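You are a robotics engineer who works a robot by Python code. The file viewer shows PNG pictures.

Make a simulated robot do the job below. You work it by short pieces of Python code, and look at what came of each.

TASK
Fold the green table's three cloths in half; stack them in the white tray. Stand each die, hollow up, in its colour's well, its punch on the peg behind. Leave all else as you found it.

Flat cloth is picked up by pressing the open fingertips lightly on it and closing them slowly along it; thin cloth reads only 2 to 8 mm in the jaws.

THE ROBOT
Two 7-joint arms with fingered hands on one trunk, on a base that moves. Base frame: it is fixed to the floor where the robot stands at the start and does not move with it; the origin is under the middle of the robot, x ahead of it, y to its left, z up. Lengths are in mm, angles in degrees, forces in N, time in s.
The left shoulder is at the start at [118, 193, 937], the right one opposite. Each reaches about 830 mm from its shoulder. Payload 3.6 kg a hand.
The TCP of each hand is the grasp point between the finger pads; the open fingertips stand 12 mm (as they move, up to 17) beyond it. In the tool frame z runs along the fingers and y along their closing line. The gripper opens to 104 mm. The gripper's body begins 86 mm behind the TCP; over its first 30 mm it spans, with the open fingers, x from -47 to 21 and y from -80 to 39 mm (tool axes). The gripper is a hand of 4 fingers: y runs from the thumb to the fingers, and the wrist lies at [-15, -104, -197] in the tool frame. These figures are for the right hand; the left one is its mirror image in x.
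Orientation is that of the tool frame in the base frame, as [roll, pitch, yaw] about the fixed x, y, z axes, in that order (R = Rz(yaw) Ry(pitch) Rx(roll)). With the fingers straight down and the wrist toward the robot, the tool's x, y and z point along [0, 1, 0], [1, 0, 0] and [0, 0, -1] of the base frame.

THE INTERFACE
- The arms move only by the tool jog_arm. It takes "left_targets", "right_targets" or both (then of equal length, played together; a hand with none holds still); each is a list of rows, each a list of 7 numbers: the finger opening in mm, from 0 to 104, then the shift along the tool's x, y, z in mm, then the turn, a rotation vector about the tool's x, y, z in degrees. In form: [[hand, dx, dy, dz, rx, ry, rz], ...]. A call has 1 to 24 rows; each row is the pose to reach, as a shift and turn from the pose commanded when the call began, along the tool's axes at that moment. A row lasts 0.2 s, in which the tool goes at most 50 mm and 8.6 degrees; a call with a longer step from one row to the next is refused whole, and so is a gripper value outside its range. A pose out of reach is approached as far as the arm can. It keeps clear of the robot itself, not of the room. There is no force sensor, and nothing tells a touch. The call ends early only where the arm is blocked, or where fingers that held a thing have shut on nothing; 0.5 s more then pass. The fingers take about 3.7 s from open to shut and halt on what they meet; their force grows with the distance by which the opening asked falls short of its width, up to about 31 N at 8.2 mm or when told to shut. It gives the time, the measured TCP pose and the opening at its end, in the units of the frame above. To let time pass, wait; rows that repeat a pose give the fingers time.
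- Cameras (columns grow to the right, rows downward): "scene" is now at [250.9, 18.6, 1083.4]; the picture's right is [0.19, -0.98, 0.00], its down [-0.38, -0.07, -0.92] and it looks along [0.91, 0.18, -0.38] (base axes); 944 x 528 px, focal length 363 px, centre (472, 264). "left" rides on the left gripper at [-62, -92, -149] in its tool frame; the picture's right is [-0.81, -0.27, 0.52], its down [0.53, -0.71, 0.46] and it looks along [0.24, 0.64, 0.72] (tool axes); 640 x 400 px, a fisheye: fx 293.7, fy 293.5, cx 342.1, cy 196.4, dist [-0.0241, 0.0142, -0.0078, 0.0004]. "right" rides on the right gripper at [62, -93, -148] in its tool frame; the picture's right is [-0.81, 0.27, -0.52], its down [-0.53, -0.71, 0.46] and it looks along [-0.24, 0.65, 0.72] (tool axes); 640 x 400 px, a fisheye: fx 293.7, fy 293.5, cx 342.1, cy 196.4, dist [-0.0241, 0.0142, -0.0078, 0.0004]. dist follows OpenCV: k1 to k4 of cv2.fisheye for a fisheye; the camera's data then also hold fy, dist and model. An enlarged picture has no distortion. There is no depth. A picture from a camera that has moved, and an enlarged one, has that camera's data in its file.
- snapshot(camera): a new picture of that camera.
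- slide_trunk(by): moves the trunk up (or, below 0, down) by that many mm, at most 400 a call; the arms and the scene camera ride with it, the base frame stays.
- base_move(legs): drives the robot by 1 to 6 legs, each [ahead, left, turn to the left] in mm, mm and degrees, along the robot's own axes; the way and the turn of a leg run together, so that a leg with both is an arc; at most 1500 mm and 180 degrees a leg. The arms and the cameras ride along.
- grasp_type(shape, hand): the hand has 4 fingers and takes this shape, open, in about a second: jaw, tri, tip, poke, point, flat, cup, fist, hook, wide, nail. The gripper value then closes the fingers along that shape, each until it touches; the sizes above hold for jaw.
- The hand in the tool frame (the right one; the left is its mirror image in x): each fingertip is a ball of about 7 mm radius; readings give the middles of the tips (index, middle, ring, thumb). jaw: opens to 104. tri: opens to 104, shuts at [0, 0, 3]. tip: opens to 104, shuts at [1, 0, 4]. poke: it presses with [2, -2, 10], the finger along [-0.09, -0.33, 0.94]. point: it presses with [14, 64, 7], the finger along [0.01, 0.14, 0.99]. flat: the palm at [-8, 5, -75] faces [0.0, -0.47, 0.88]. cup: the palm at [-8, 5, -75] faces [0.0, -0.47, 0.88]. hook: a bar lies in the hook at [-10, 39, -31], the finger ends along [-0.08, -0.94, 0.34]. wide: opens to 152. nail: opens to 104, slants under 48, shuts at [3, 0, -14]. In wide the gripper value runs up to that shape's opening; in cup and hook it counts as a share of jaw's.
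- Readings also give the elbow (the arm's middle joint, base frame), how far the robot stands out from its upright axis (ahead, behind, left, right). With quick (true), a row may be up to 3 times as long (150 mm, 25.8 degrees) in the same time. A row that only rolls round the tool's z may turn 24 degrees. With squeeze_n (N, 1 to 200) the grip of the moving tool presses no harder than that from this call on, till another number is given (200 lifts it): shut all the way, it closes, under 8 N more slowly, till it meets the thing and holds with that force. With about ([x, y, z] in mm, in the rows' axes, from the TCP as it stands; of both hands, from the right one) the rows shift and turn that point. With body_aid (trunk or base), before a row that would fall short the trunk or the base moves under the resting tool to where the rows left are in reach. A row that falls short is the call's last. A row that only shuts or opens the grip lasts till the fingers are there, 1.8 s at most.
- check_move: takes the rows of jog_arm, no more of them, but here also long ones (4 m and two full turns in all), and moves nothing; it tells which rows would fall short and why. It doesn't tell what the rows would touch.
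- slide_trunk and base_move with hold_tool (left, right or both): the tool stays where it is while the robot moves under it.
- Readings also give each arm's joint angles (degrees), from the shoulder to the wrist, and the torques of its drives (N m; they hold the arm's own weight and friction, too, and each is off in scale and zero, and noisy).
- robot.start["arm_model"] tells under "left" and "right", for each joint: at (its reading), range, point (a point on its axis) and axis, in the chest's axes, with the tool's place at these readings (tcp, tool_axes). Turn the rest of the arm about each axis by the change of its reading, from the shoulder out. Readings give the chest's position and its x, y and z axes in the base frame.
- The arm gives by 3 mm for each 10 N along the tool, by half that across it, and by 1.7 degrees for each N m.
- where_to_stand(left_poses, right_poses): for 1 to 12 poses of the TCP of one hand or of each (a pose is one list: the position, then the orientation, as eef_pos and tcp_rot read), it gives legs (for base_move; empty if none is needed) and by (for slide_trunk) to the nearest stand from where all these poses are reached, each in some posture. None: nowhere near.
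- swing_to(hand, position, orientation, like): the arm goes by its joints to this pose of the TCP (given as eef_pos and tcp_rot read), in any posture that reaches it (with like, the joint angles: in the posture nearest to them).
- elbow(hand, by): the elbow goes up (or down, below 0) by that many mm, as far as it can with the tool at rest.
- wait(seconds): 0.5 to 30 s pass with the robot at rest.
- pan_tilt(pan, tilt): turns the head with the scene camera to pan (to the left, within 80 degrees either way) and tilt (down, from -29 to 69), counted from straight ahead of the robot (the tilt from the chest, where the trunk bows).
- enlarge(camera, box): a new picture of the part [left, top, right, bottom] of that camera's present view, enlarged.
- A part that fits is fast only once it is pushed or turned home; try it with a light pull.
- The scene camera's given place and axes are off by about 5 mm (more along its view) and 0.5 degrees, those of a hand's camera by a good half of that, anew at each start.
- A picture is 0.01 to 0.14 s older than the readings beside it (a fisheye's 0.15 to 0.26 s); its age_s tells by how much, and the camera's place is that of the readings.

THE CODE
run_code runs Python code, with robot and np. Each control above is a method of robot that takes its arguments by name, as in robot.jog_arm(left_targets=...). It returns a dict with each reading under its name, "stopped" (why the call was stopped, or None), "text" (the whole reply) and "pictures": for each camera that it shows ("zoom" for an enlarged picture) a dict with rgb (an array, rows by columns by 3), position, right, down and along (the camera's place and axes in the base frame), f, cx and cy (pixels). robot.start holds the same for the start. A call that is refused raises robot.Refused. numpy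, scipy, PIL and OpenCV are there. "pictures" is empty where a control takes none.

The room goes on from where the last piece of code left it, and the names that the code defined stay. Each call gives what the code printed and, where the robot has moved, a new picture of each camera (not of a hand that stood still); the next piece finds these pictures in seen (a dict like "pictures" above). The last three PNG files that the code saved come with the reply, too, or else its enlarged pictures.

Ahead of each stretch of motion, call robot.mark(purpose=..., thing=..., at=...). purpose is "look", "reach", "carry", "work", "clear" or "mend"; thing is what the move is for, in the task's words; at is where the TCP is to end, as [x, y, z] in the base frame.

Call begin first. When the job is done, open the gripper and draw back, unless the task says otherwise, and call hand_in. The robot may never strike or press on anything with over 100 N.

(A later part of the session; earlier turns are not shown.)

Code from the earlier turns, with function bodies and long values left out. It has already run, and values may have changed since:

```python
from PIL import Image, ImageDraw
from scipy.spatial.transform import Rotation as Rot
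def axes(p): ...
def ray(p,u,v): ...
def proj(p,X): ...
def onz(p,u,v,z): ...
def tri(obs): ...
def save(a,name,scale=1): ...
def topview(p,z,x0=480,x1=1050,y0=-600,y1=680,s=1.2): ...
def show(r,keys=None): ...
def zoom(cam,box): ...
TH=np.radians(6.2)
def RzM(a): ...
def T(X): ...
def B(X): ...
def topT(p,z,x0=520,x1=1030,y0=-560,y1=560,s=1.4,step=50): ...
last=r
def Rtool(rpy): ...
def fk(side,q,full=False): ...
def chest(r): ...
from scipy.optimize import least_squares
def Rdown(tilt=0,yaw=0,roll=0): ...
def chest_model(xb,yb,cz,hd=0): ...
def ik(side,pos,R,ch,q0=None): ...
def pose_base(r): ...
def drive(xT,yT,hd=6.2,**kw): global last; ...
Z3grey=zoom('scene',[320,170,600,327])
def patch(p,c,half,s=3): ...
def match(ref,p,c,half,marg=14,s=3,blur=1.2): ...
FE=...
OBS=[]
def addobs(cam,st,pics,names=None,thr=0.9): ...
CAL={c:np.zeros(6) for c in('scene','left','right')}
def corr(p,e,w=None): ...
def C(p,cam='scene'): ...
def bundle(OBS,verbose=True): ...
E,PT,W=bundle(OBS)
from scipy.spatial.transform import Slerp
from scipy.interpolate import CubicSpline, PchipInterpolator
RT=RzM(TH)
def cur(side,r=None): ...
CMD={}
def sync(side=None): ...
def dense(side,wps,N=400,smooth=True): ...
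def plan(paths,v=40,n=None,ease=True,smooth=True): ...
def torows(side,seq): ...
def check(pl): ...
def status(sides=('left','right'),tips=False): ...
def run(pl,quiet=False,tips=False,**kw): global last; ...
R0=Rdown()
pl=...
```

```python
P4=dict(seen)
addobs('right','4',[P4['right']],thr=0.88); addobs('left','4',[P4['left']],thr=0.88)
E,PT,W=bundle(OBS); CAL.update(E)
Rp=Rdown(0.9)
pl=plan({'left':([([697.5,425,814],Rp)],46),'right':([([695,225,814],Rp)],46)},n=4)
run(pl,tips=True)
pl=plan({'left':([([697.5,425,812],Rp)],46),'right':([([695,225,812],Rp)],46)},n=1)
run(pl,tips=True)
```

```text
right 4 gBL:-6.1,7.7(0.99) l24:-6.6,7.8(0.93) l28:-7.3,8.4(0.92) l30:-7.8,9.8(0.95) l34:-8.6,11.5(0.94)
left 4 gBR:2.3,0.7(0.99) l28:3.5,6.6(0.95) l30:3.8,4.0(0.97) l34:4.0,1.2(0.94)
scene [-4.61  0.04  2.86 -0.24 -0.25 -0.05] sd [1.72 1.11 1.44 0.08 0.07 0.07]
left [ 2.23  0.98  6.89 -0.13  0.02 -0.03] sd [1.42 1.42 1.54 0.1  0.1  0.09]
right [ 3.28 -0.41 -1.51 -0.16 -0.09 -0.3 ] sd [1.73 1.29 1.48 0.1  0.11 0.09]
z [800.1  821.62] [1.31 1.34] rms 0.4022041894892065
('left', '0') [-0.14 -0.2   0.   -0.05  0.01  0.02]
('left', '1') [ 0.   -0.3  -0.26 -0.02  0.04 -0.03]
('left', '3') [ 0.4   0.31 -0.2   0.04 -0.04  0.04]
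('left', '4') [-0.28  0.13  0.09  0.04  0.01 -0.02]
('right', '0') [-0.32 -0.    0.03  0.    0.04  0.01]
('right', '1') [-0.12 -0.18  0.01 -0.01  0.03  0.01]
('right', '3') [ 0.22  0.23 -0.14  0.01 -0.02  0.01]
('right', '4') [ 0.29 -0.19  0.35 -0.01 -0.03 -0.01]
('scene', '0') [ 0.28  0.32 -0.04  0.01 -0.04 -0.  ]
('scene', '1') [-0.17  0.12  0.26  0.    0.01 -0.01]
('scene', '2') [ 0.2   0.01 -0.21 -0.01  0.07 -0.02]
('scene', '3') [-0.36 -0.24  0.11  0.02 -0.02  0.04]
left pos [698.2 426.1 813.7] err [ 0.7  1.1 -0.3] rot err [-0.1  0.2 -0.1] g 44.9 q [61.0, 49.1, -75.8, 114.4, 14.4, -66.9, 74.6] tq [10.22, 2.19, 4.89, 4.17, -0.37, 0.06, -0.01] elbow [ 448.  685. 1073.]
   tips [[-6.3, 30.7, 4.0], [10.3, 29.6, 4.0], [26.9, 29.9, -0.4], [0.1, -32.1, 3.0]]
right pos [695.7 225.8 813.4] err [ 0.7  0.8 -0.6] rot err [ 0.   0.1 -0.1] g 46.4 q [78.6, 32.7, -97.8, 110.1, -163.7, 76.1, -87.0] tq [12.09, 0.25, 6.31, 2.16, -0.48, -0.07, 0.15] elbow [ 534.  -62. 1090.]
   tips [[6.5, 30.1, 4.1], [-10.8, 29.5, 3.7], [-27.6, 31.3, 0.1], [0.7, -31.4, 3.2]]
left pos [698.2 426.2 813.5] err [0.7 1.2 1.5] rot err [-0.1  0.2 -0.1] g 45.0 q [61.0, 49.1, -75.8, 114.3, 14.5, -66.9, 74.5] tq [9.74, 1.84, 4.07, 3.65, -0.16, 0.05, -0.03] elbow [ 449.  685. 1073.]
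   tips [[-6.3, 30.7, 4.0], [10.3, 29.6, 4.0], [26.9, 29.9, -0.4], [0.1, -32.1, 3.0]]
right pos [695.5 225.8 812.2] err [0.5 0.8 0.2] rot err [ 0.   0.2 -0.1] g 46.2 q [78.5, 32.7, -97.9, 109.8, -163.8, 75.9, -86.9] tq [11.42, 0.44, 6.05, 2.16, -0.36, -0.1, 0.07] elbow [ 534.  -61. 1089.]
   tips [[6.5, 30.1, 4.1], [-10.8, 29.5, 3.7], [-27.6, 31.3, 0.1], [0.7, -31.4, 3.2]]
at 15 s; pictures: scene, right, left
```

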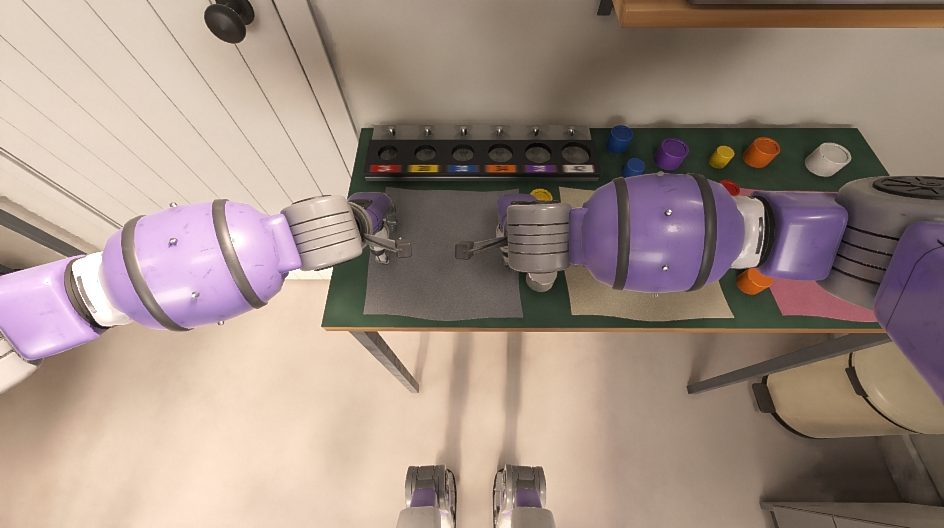

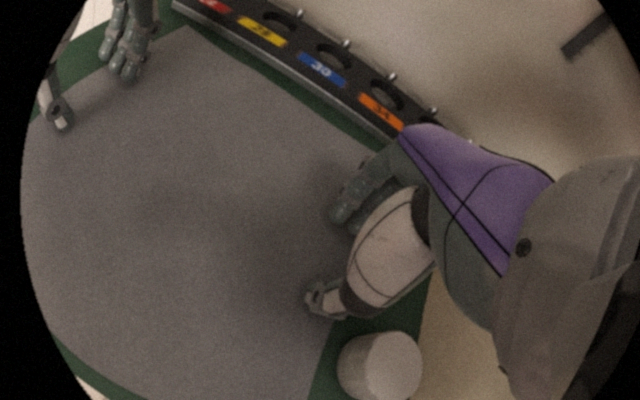

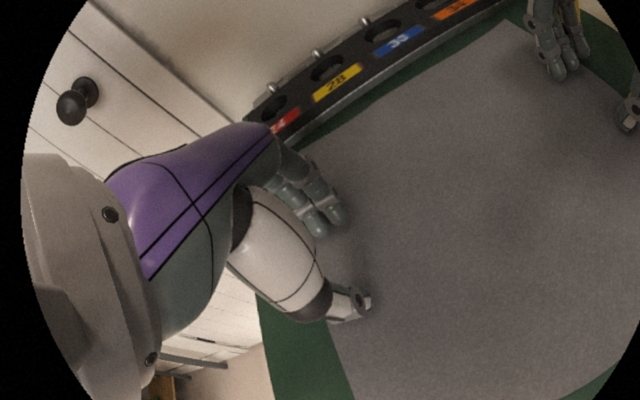

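```python
robot.mark(purpose='work',thing='grey cloth',at=B([696,325,812]).tolist())
gs=list(np.linspace(42,0,11))+[0,0]
pl={'left':[(np.array([697.5,425,811.8]),Rp,g) for g in gs],'right':[(np.array([695,225,810.6]),Rp,g) for g in gs]}
run(pl,tips=True); show(last,['clock'])
z=zoom('scene',[340,180,560,330])
```

```text
STOPPED stopped in row 11 (right hand): the held thing left the tool; the commanded pose is now the measured one
left pos [698.1 425.6 813.5] err [0.6 0.6 1.7] rot err [-0.1  0.2 -0.1] g 0.0 q [60.9, 49.0, -75.8, 114.3, 14.4, -66.9, 74.6] tq [10.72, 2.23, 5.28, 4.19, -0.61, 0.1, 0.03] elbow [ 448.  685. 1073.]
   tips [[-6.8, 2.3, 4.2], [10.5, 2.8, 3.2], [28.4, 0.1, 1.0], [0.7, 0.7, 1.4]]
right pos [696.3 225.5 811.9] err [1.3 0.5 1.3] rot err [ 0.   0.2 -0.1] g 0.0 q [79.5, 32.5, -99.1, 109.6, -163.5, 75.4, -86.1] tq [11.81, 1.02, 6.42, 2.44, -0.49, -0.09, 0.1] elbow [ 537.  -61. 1093.]
   tips [[6.9, 2.5, 4.0], [-11.5, 2.2, 3.8], [-26.9, 0.2, -0.2], [-2.1, 1.6, 2.0]]
clock 20.8
at 21 s; pictures: scene, right, left, 032_zoom.png
```

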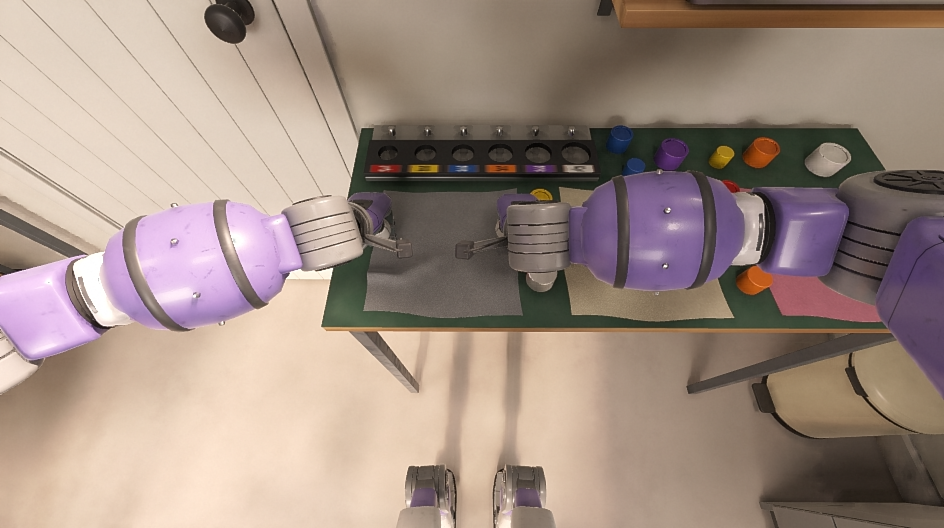

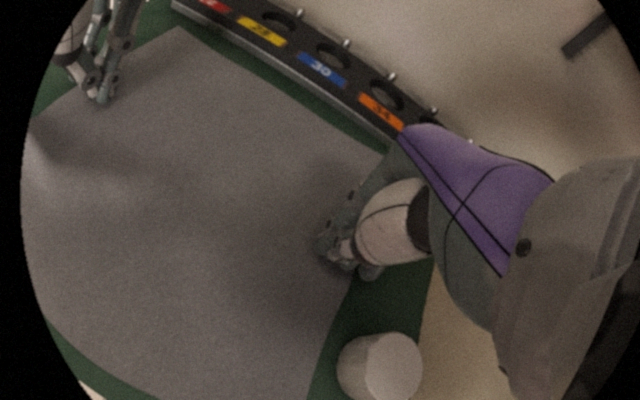

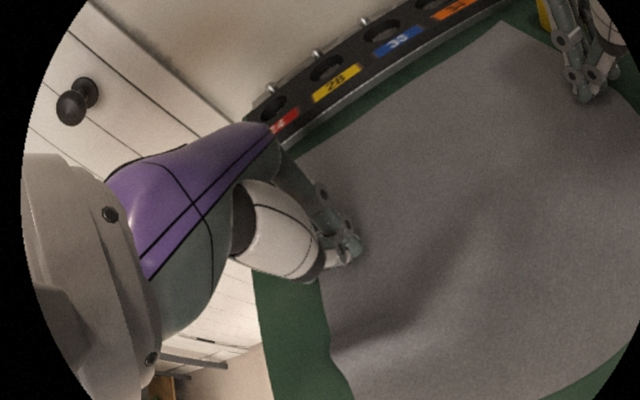

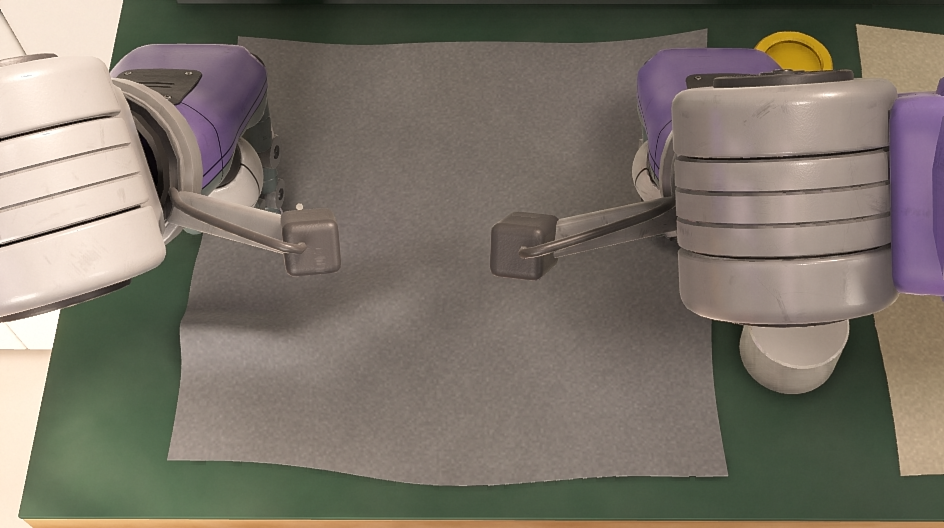

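```python
a=topT(C(Z3grey),800.5,540,860,150,500,s=2.2,step=25); b=topT(C(z),800.5,540,860,150,500,s=2.2,step=25)
save(np.hstack([a,b]),'a.png')
zl=zoom('left',[260,160,440,400]); zr=zoom('right',[0,0,240,200])
def gam(im,g=0.7): return 255*(np.asarray(im)/255.)**g
save(gam(zl['rgb']),'b.png'); save(gam(zr['rgb']),'c.png')
```

```text
at 23 s; pictures: a.png, b.png, c.png
```

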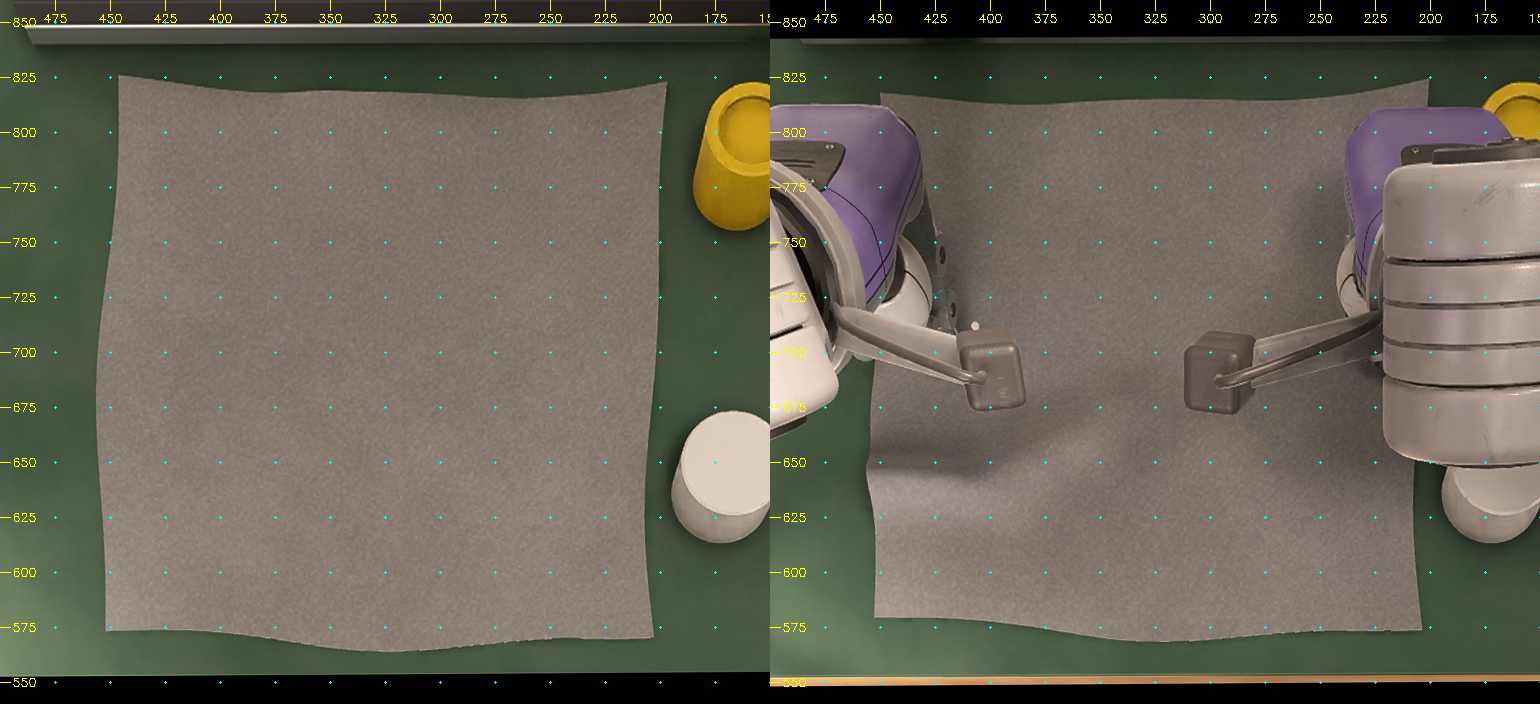

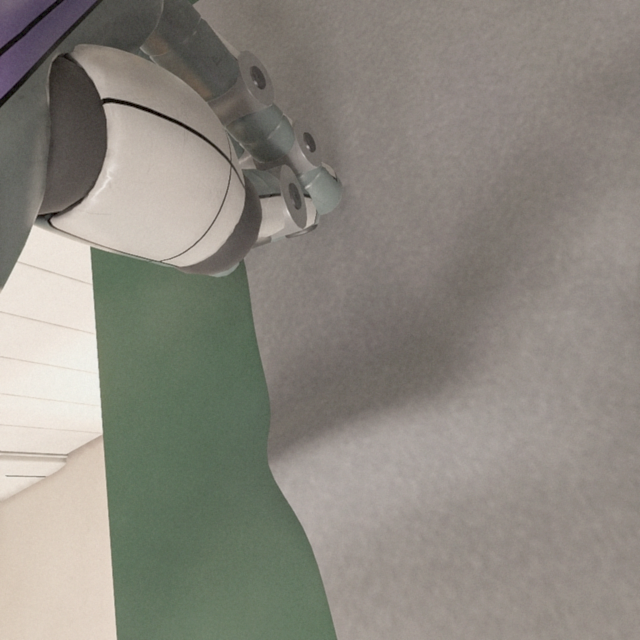

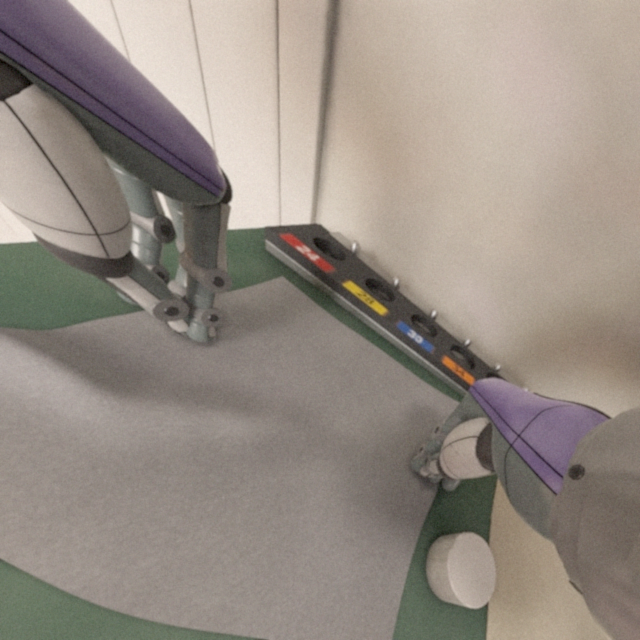

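```python
from scipy.ndimage import gaussian_filter1d, map_coordinates
def edge_profile(p,along,rng,c0,half=14,step=0.5):
    ts=np.arange(rng[0],rng[1],step); cs=np.arange(c0-half,c0+half,0.1)
    TT,CC=np.meshgrid(ts,cs,indexing='ij')
    X=np.stack([CC,TT] if along=='y' else [TT,CC],-1).reshape(-1,2)
    uv=proj(p,B(np.c_[X,np.full(len(X),800.5)]))
    g=map_coordinates(p['rgb'][:,:,0].astype(float),[uv[:,1],uv[:,0]],order=1).reshape(TT.shape)
    g=gaussian_filter1d(g,2,axis=0)
    d=np.abs(gaussian_filter1d(g,5,axis=1,order=1)); out=[]
    for row in d:
        k=row.argmax(); a,b=max(k-10,0),min(k+11,len(cs)); out.append((row[a:b]**2*cs[a:b]).sum()/(row[a:b]**2).sum())
    return ts,np.array(out)
def plot(curves,name,W=1400,H=220):
    im=Image.new('RGB',(W,H*len(curves)),'white'); d=ImageDraw.Draw(im)
    for i,(t,y,lab) in enumerate(curves):
        X=(t-t.min())/np.ptp(t)*(W-40)+20; Y=H*(i+1)-20-(y-y.min())/(np.ptp(y)+1e-9)*(H-40)
        d.line(list(zip(X,Y)),fill='blue'); d.text((5,H*i),f'{lab} {y.min():.3f}..{y.max():.3f}',fill='black')
        for v in np.arange(np.ceil(t.min()/10)*10,t.max(),10):
            x=(v-t.min())/np.ptp(t)*(W-40)+20; d.line([(x,H*(i+1)-18),(x,H*(i+1)-12)],fill='black'); d.text((x-8,H*(i+1)-12),str(int(v)),fill='black')
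    im.save(name)
zb=C(zoom('scene',[565,280,740,378])); zg=C(zoom('scene',[355,270,530,368]))
cv=[]
for p,al,rg,c0 in[(zb,'y',(-118,125),570),(zg,'y',(206,450),573),(C(Z3grey),'x',(577,822),451)]:
    t,e=edge_profile(p,al,rg,c0); cv+=[(t,e,'e'),(t[12:-12],gaussian_filter1d(e,5,order=1)[12:-12]*2,'slope')]
plot(cv,'a.png',H=170)
save(zg['rgb'],'b.png')
```

```text
at 25 s; pictures: a.png, b.png
```

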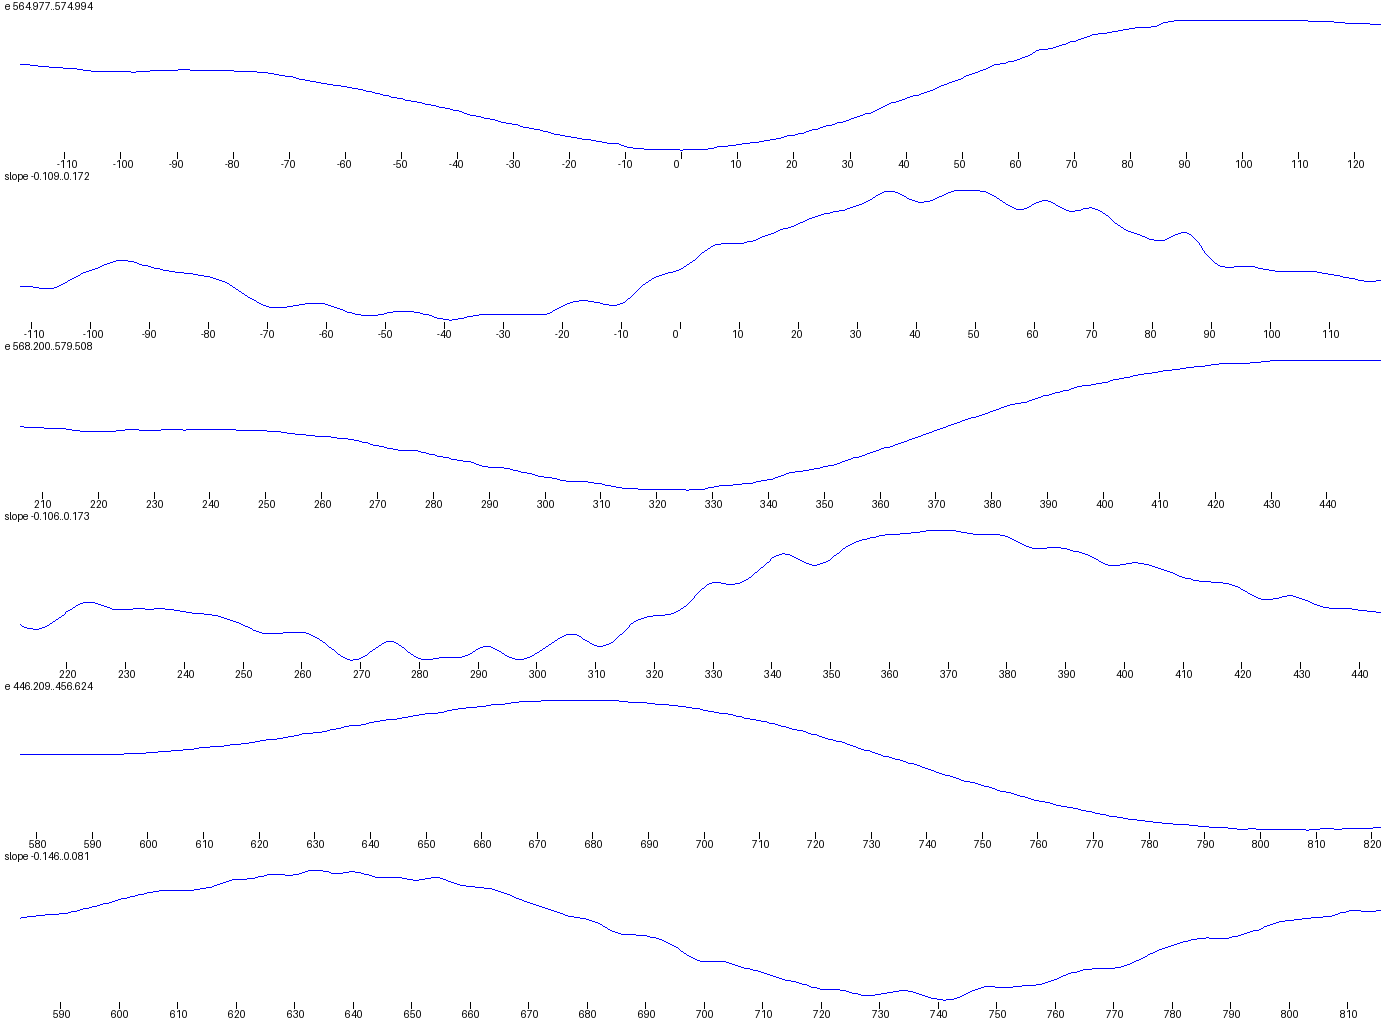

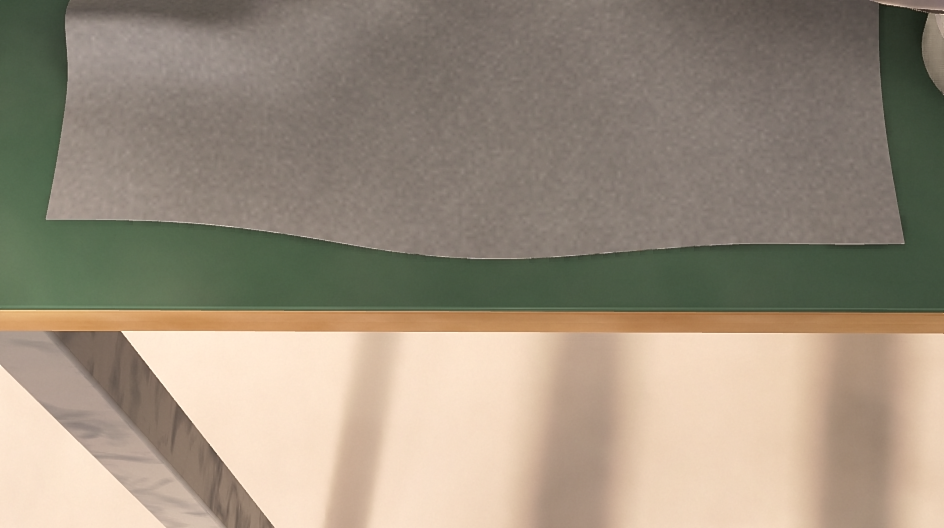

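```python
robot.mark(purpose='mend',thing='grey cloth',at=B([696,327,810]).tolist())
Rp=Rdown(1.5)
def seq(side,items):
    return [(np.array(p,float),R,g) for p,R,g in items]
def lin(a,b,n): return [np.array(a,float)+(np.array(b,float)-np.array(a,float))*(i+1)/n for i in range(n)]
tg={'left':np.array([694,418.]),'right':np.array([698.5,234.5])}; zc={'left':813.5,'right':812.2}
pl={}
for s_ in tg:
    p0=CMD[s_][0]; q=[(p0+[0,0,10],Rp,0)]
    q+=[(np.r_[tg[s_],830],Rp,88)]*1+[(np.r_[tg[s_],832],Rp,88)]
    pl[s_]=q
run(pl,tips=True)
```

```text
left pos [694.1 418.5 831.7] err [ 0.1  0.5 -0.3] rot err [-0.1  0.  -0.1] g 87.9 q [61.4, 49.1, -75.0, 117.9, 14.4, -70.4, 74.9] tq [11.36, 1.72, 5.68, 4.97, -0.53, 0.09, -0.01] elbow [ 450.  684. 1076.]
   tips [[-6.2, 51.2, 3.9], [11.2, 48.1, 3.7], [26.9, 51.0, 0.7], [-0.1, -50.1, 3.2]]
right pos [698.8 234.2 831.9] err [ 0.3 -0.3 -0.1] rot err [-0.  -0.3 -0.1] g 88.6 q [81.0, 31.7, -98.2, 111.6, -162.5, 78.3, -86.2] tq [12.05, 1.02, 6.64, 2.55, -0.58, -0.08, 0.14] elbow [ 542.  -57. 1099.]
   tips [[5.2, 50.3, 3.8], [-10.7, 50.1, 3.7], [-27.8, 51.1, 0.1], [-0.1, -50.6, 3.9]]
at 26 s; pictures: scene, right, left
```

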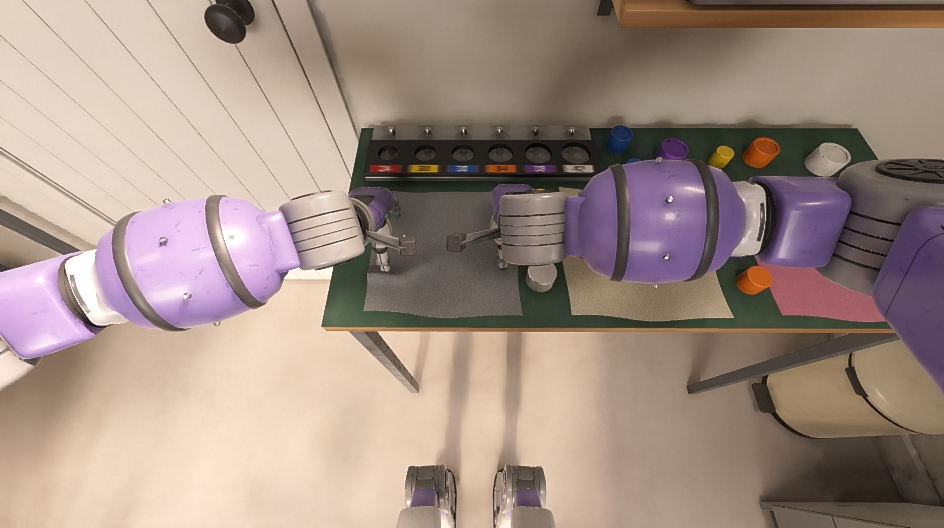

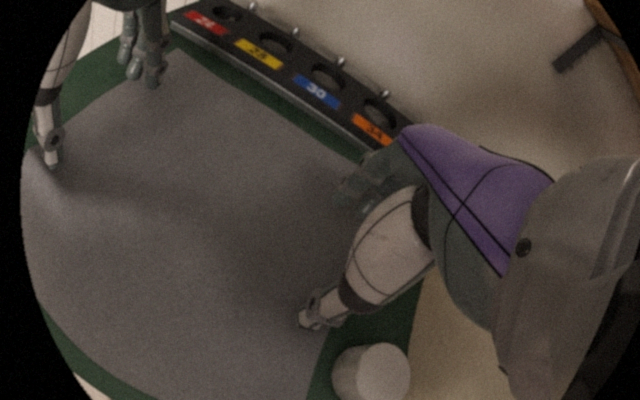

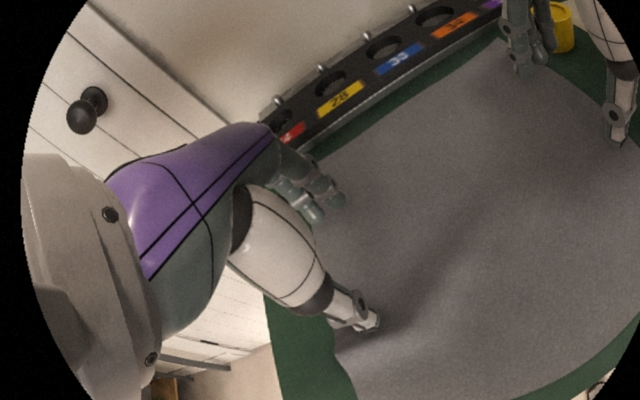

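```python
robot.mark(purpose='work',thing='grey cloth',at=B([696,327,810]).tolist())
Rp=Rdown(0.6)
pl={s_:[(np.r_[tg[s_],zc[s_]+dz],Rp,88) for dz in (10,3,-1,-4)] for s_ in tg}
run(pl,tips=True)
pl={s_:[(np.r_[tg[s_],zc[s_]-4],Rdown(0.6+0.1*i),g) for i,g in enumerate(np.linspace(84,56,8))] for s_ in tg}
run(pl,tips=True)
z=zoom('scene',[340,180,560,330])
```

```text
left pos [694.7 417.8 812.4] err [ 0.7 -0.2  2.9] rot err [-0.1 -0.2 -0.1] g 87.1 q [59.9, 47.8, -75.3, 114.5, 13.2, -68.0, 74.8] tq [8.87, 1.92, 3.42, 4.07, -0.06, 0.03, 0.02] elbow [ 448.  680. 1068.]
   tips [[-6.2, 51.2, 3.9], [11.2, 50.0, 3.8], [26.9, 51.0, 0.7], [0.8, -52.4, 3.0]]
right pos [699.  234.4 810.9] err [ 0.5 -0.1  2.7] rot err [-0.  -0.2 -0.1] g 88.6 q [79.3, 30.8, -98.9, 108.0, -163.2, 75.5, -86.1] tq [10.21, 0.43, 4.46, 1.67, 0.07, -0.03, 0.05] elbow [ 539.  -53. 1091.]
   tips [[5.9, 50.3, 3.5], [-10.9, 51.6, 4.0], [-26.9, 51.9, -0.2], [-0.7, -51.9, 2.7]]
left pos [698.  417.  813.7] err [ 4.  -1.   4.2] rot err [-0.4 -0.1 -0.2] g 58.2 q [59.9, 47.8, -75.1, 114.4, 12.9, -67.5, 74.8] tq [5.98, 2.36, 0.95, 3.8, 0.99, -0.45, -0.16] elbow [ 448.  680. 1068.]
   tips [[-6.4, 35.7, 3.9], [11.2, 34.6, 3.7], [26.4, 35.5, 0.7], [-0.1, -36.7, 3.3]]
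right pos [702.2 234.5 812.7] err [3.7 0.  4.5] rot err [ 0.2 -0.1 -0.3] g 62.2 q [81.2, 30.5, -101.0, 108.1, -163.1, 75.2, -84.1] tq [7.49, 0.64, 2.46, 2.74, 1.08, -0.14, -0.11] elbow [ 545.  -51. 1098.]
   tips [[5.8, 35.2, 4.0], [-10.2, 34.8, 3.4], [-28.1, 34.8, -0.2], [0.4, -39.7, 3.2]]
at 30 s; pictures: scene, right, left, 042_zoom.png
```

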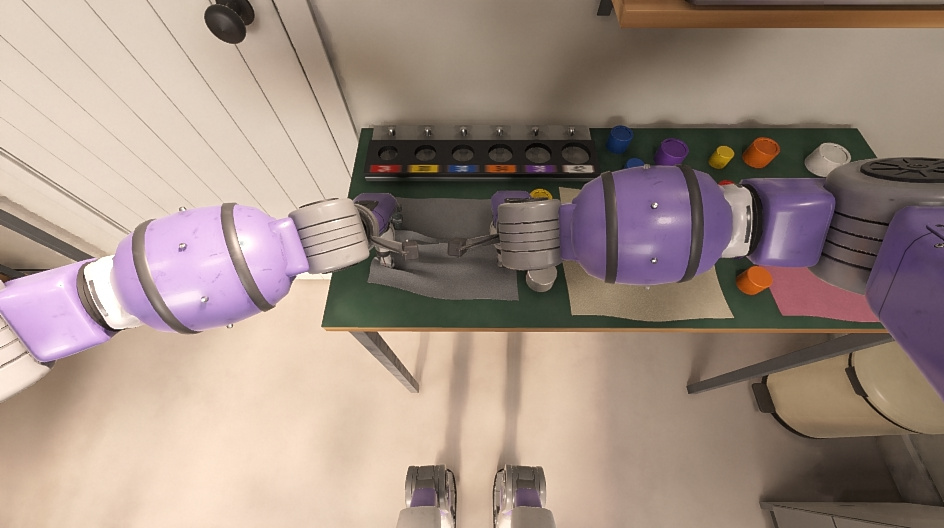

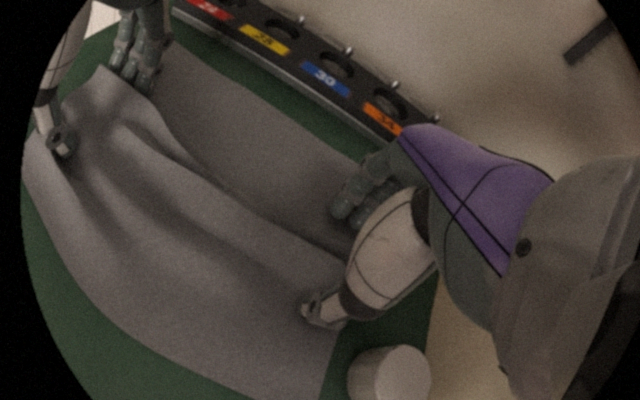

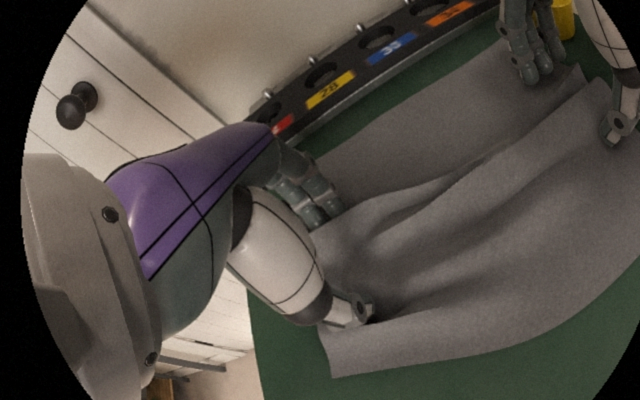

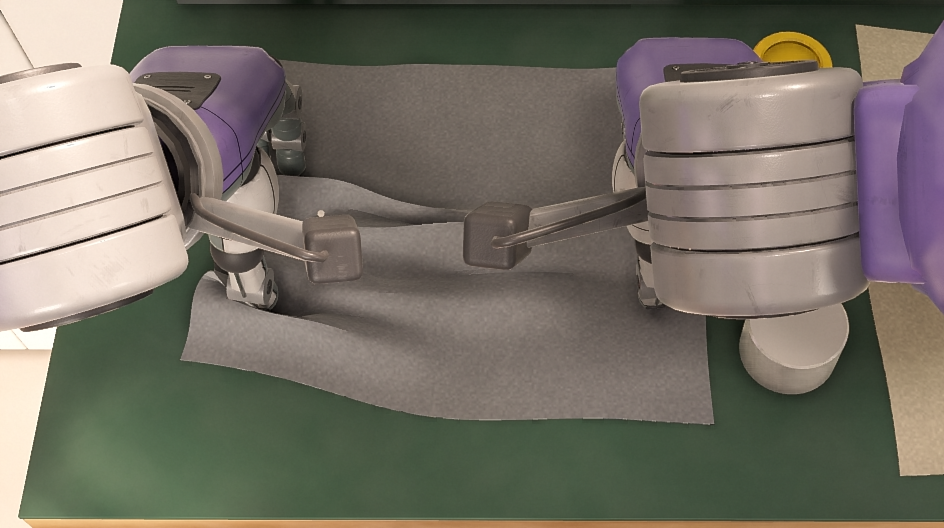

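```python
zl=zoom('left',[280,130,480,390]); zr=zoom('right',[20,20,230,230]); zl2=zoom('left',[470,10,640,190])
save(np.hstack([gam(zl['rgb']),gam(zl2['rgb'])]),'b.png'); save(gam(zr['rgb']),'c.png')
save(topT(C(z),800.5,540,860,150,500,s=2.4,step=25),'a.png')
```

```text
at 30 s; pictures: b.png, c.png, a.png
```

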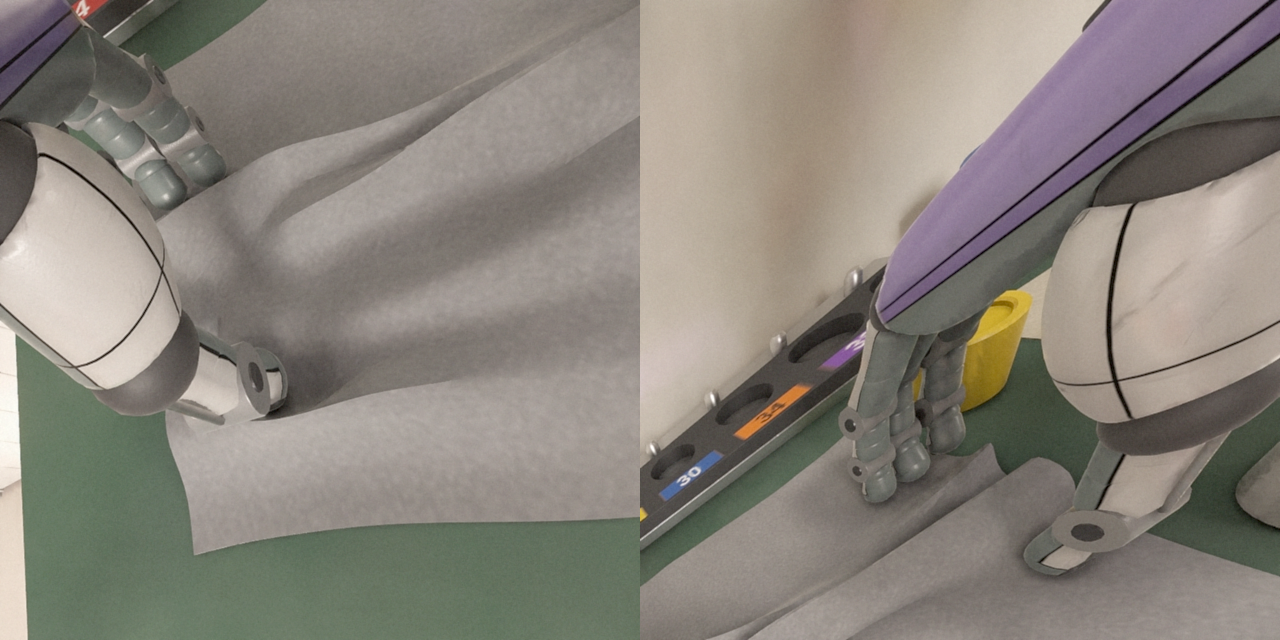

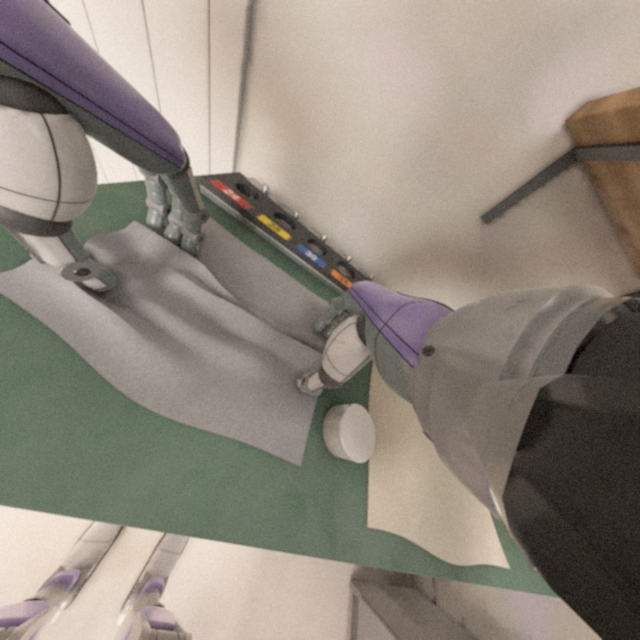

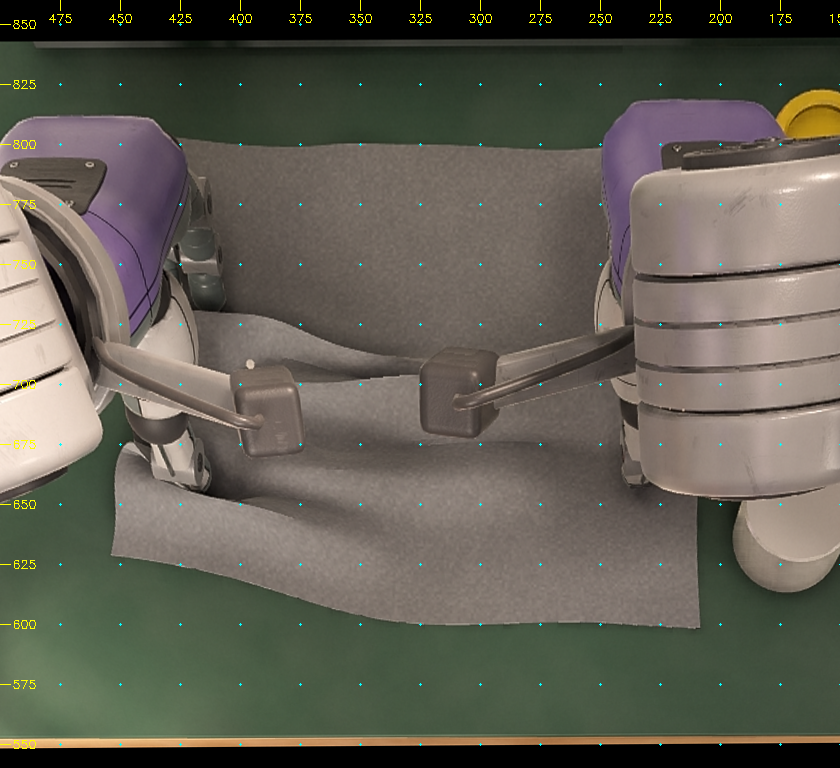

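```python
robot.mark(purpose='mend',thing='grey cloth',at=B([690,327,835]).tolist())
pl={}
for s_,dx in(('left',-10),('right',-5)):
    q=[(np.r_[tg[s_]+[dx*(i+1)/10,0],zc[s_]-3],Rdown(1.2-0.06*i),g) for i,g in enumerate(np.linspace(64,100,10))]
    q+=[q[-1]]
    q+=[(q[-1][0]+[0,0,dz],Rdown(0.6),100) for dz in (8,22,34)]
    pl[s_]=q
run(pl,tips=True)
z=zoom('scene',[340,180,560,330])
save(topT(C(z),800.5,540,860,150,500,s=2.4,step=25),'a.png')
```

```text
left pos [684.  418.5 843.7] err [-0.   0.5 -0.8] rot err [ 0.2 -0.4 -0.2] g 101.2 q [61.9, 50.3, -74.8, 121.2, 15.5, -72.9, 74.9] tq [11.29, 1.84, 5.81, 4.41, -0.56, 0.09, 0.01] elbow [ 448.  690. 1080.]
   tips [[-6.5, 51.2, 4.7], [11.0, 57.7, 4.1], [27.5, 58.2, 0.1], [0.0, -58.1, 2.6]]
right pos [693.4 234.5 843.5] err [-0.1 -0.   0.3] rot err [-0.  -0.3 -0.2] g 92.5 q [83.8, 32.0, -99.6, 113.8, -159.7, 79.5, -84.9] tq [12.93, 0.34, 6.75, 2.32, -0.54, 0.04, 0.07] elbow [ 548.  -59. 1111.]
   tips [[5.8, 56.6, 2.8], [-10.5, 57.7, 3.1], [-28.0, 58.0, -0.6], [0.4, -56.2, 2.3]]
at 34 s; pictures: scene, right, left, a.png
```

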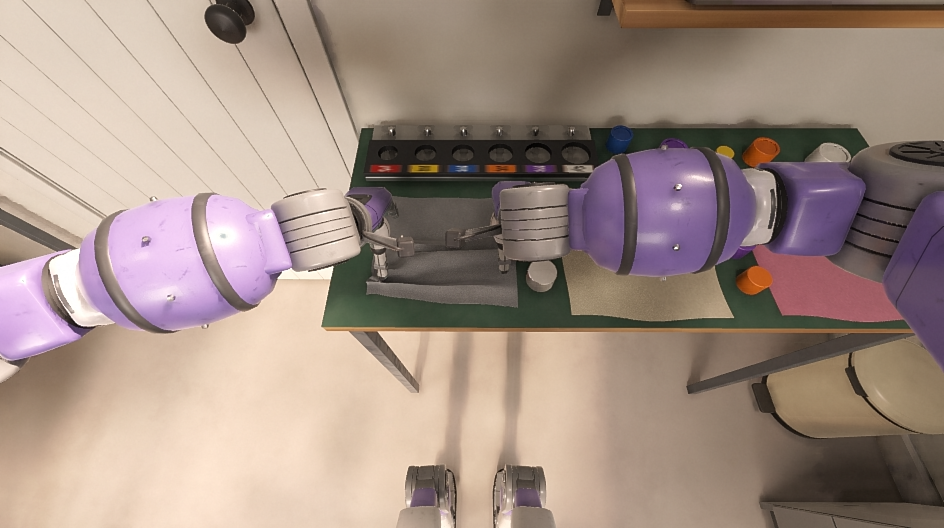

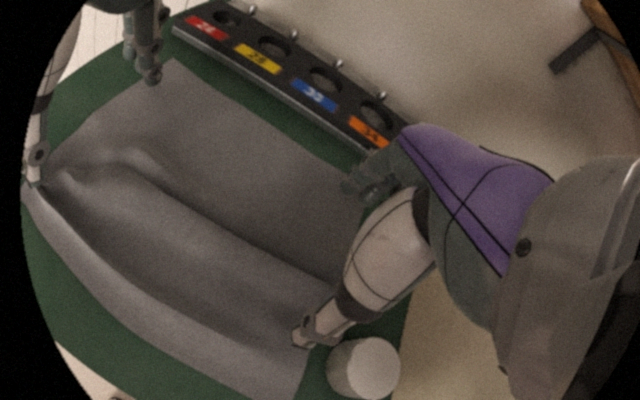

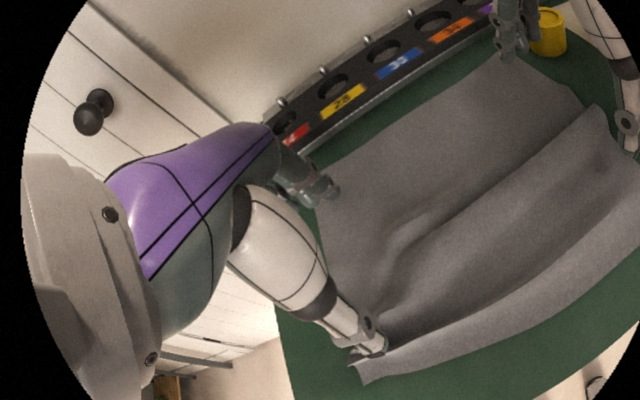

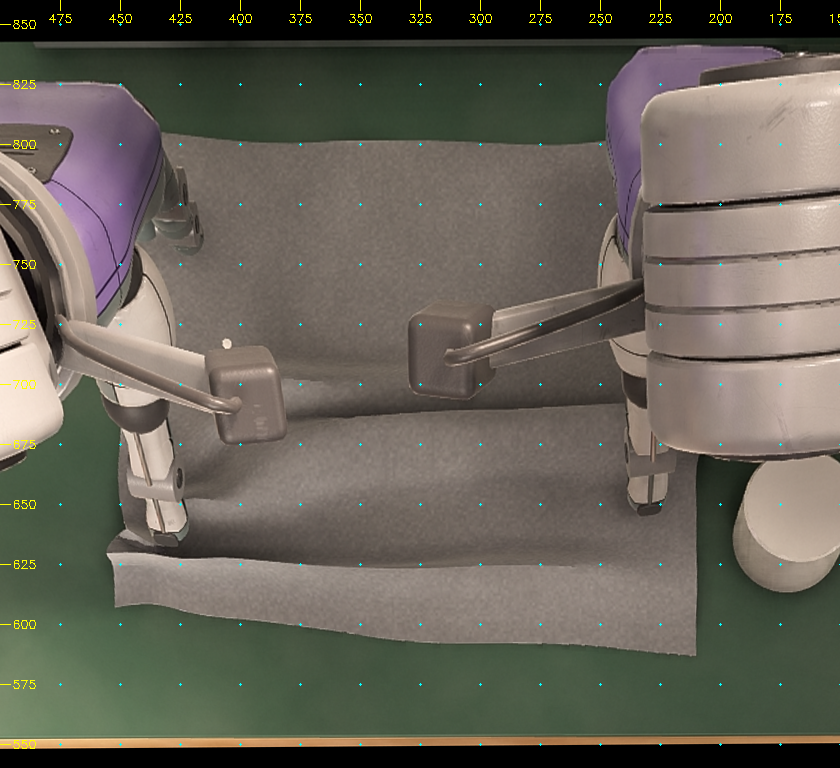

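```python
robot.mark(purpose='mend',thing='grey cloth',at=B([615,320,826]).tolist())
Rt_=Rdown(14); th=np.array([0,-57.5,2.5]); off=Rt_@th
def tcp_for_thumb(x,y,z): return np.array([x,y,z])-off
zt_={'left':810.0,'right':808.7}
st={'left':(605,404,561),'right':(596,226,563)}
pl=plan({s_:([(tcp_for_thumb(st[s_][0],st[s_][1],832),Rt_),(tcp_for_thumb(st[s_][0],st[s_][1],zt_[s_]+4),Rt_)],100) for s_ in st},n=6)
for s_ in st:
    x0,y0,x1=st[s_]
    pl[s_]+=[(tcp_for_thumb(x0,y0,zt_[s_]-dz),Rt_,100) for dz in (0.5,2.5)]
    pl[s_]+=[(tcp_for_thumb(x,y0,zt_[s_]-2.5),Rt_,100) for x in np.linspace(x0,x1,9)[1:]]
    pl[s_]+=[pl[s_][-1]]
run(pl,tips=True)
z=zoom('scene',[340,185,560,335])
save(topT(C(z),800.5,530,860,150,500,s=2.4,step=25),'a.png')
```

```text
left pos [660.3 403.9 829.9] err [44.1 -0.1  6.1] rot err [-0.1 -0.1  0. ] g 97.8 q [52.0, 49.8, -78.9, 125.2, -11.7, -73.4, 85.9] tq [9.01, 2.14, 4.43, 5.38, -0.81, 0.08, 0.04] elbow [ 418.  687. 1053.]
   tips [[-6.5, 51.2, 4.7], [11.0, 57.7, 4.1], [27.5, 58.2, 0.1], [0.0, -58.1, 2.6]]
right pos [651.7 227.1 837.6] err [33.6  1.1 15.1] rot err [-0.3  0.  -0.5] g 92.5 q [111.5, 7.7, -146.8, 122.7, -164.0, 85.4, -31.8] tq [12.66, 0.06, 4.5, 1.03, -0.27, 0.59, 0.07] elbow [ 612.   57. 1221.]
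   tips [[5.8, 56.6, 2.8], [-10.5, 57.7, 3.1], [-28.0, 58.0, -0.6], [0.4, -56.2, 2.3]]
at 35 s; pictures: scene, right, left, a.png
```

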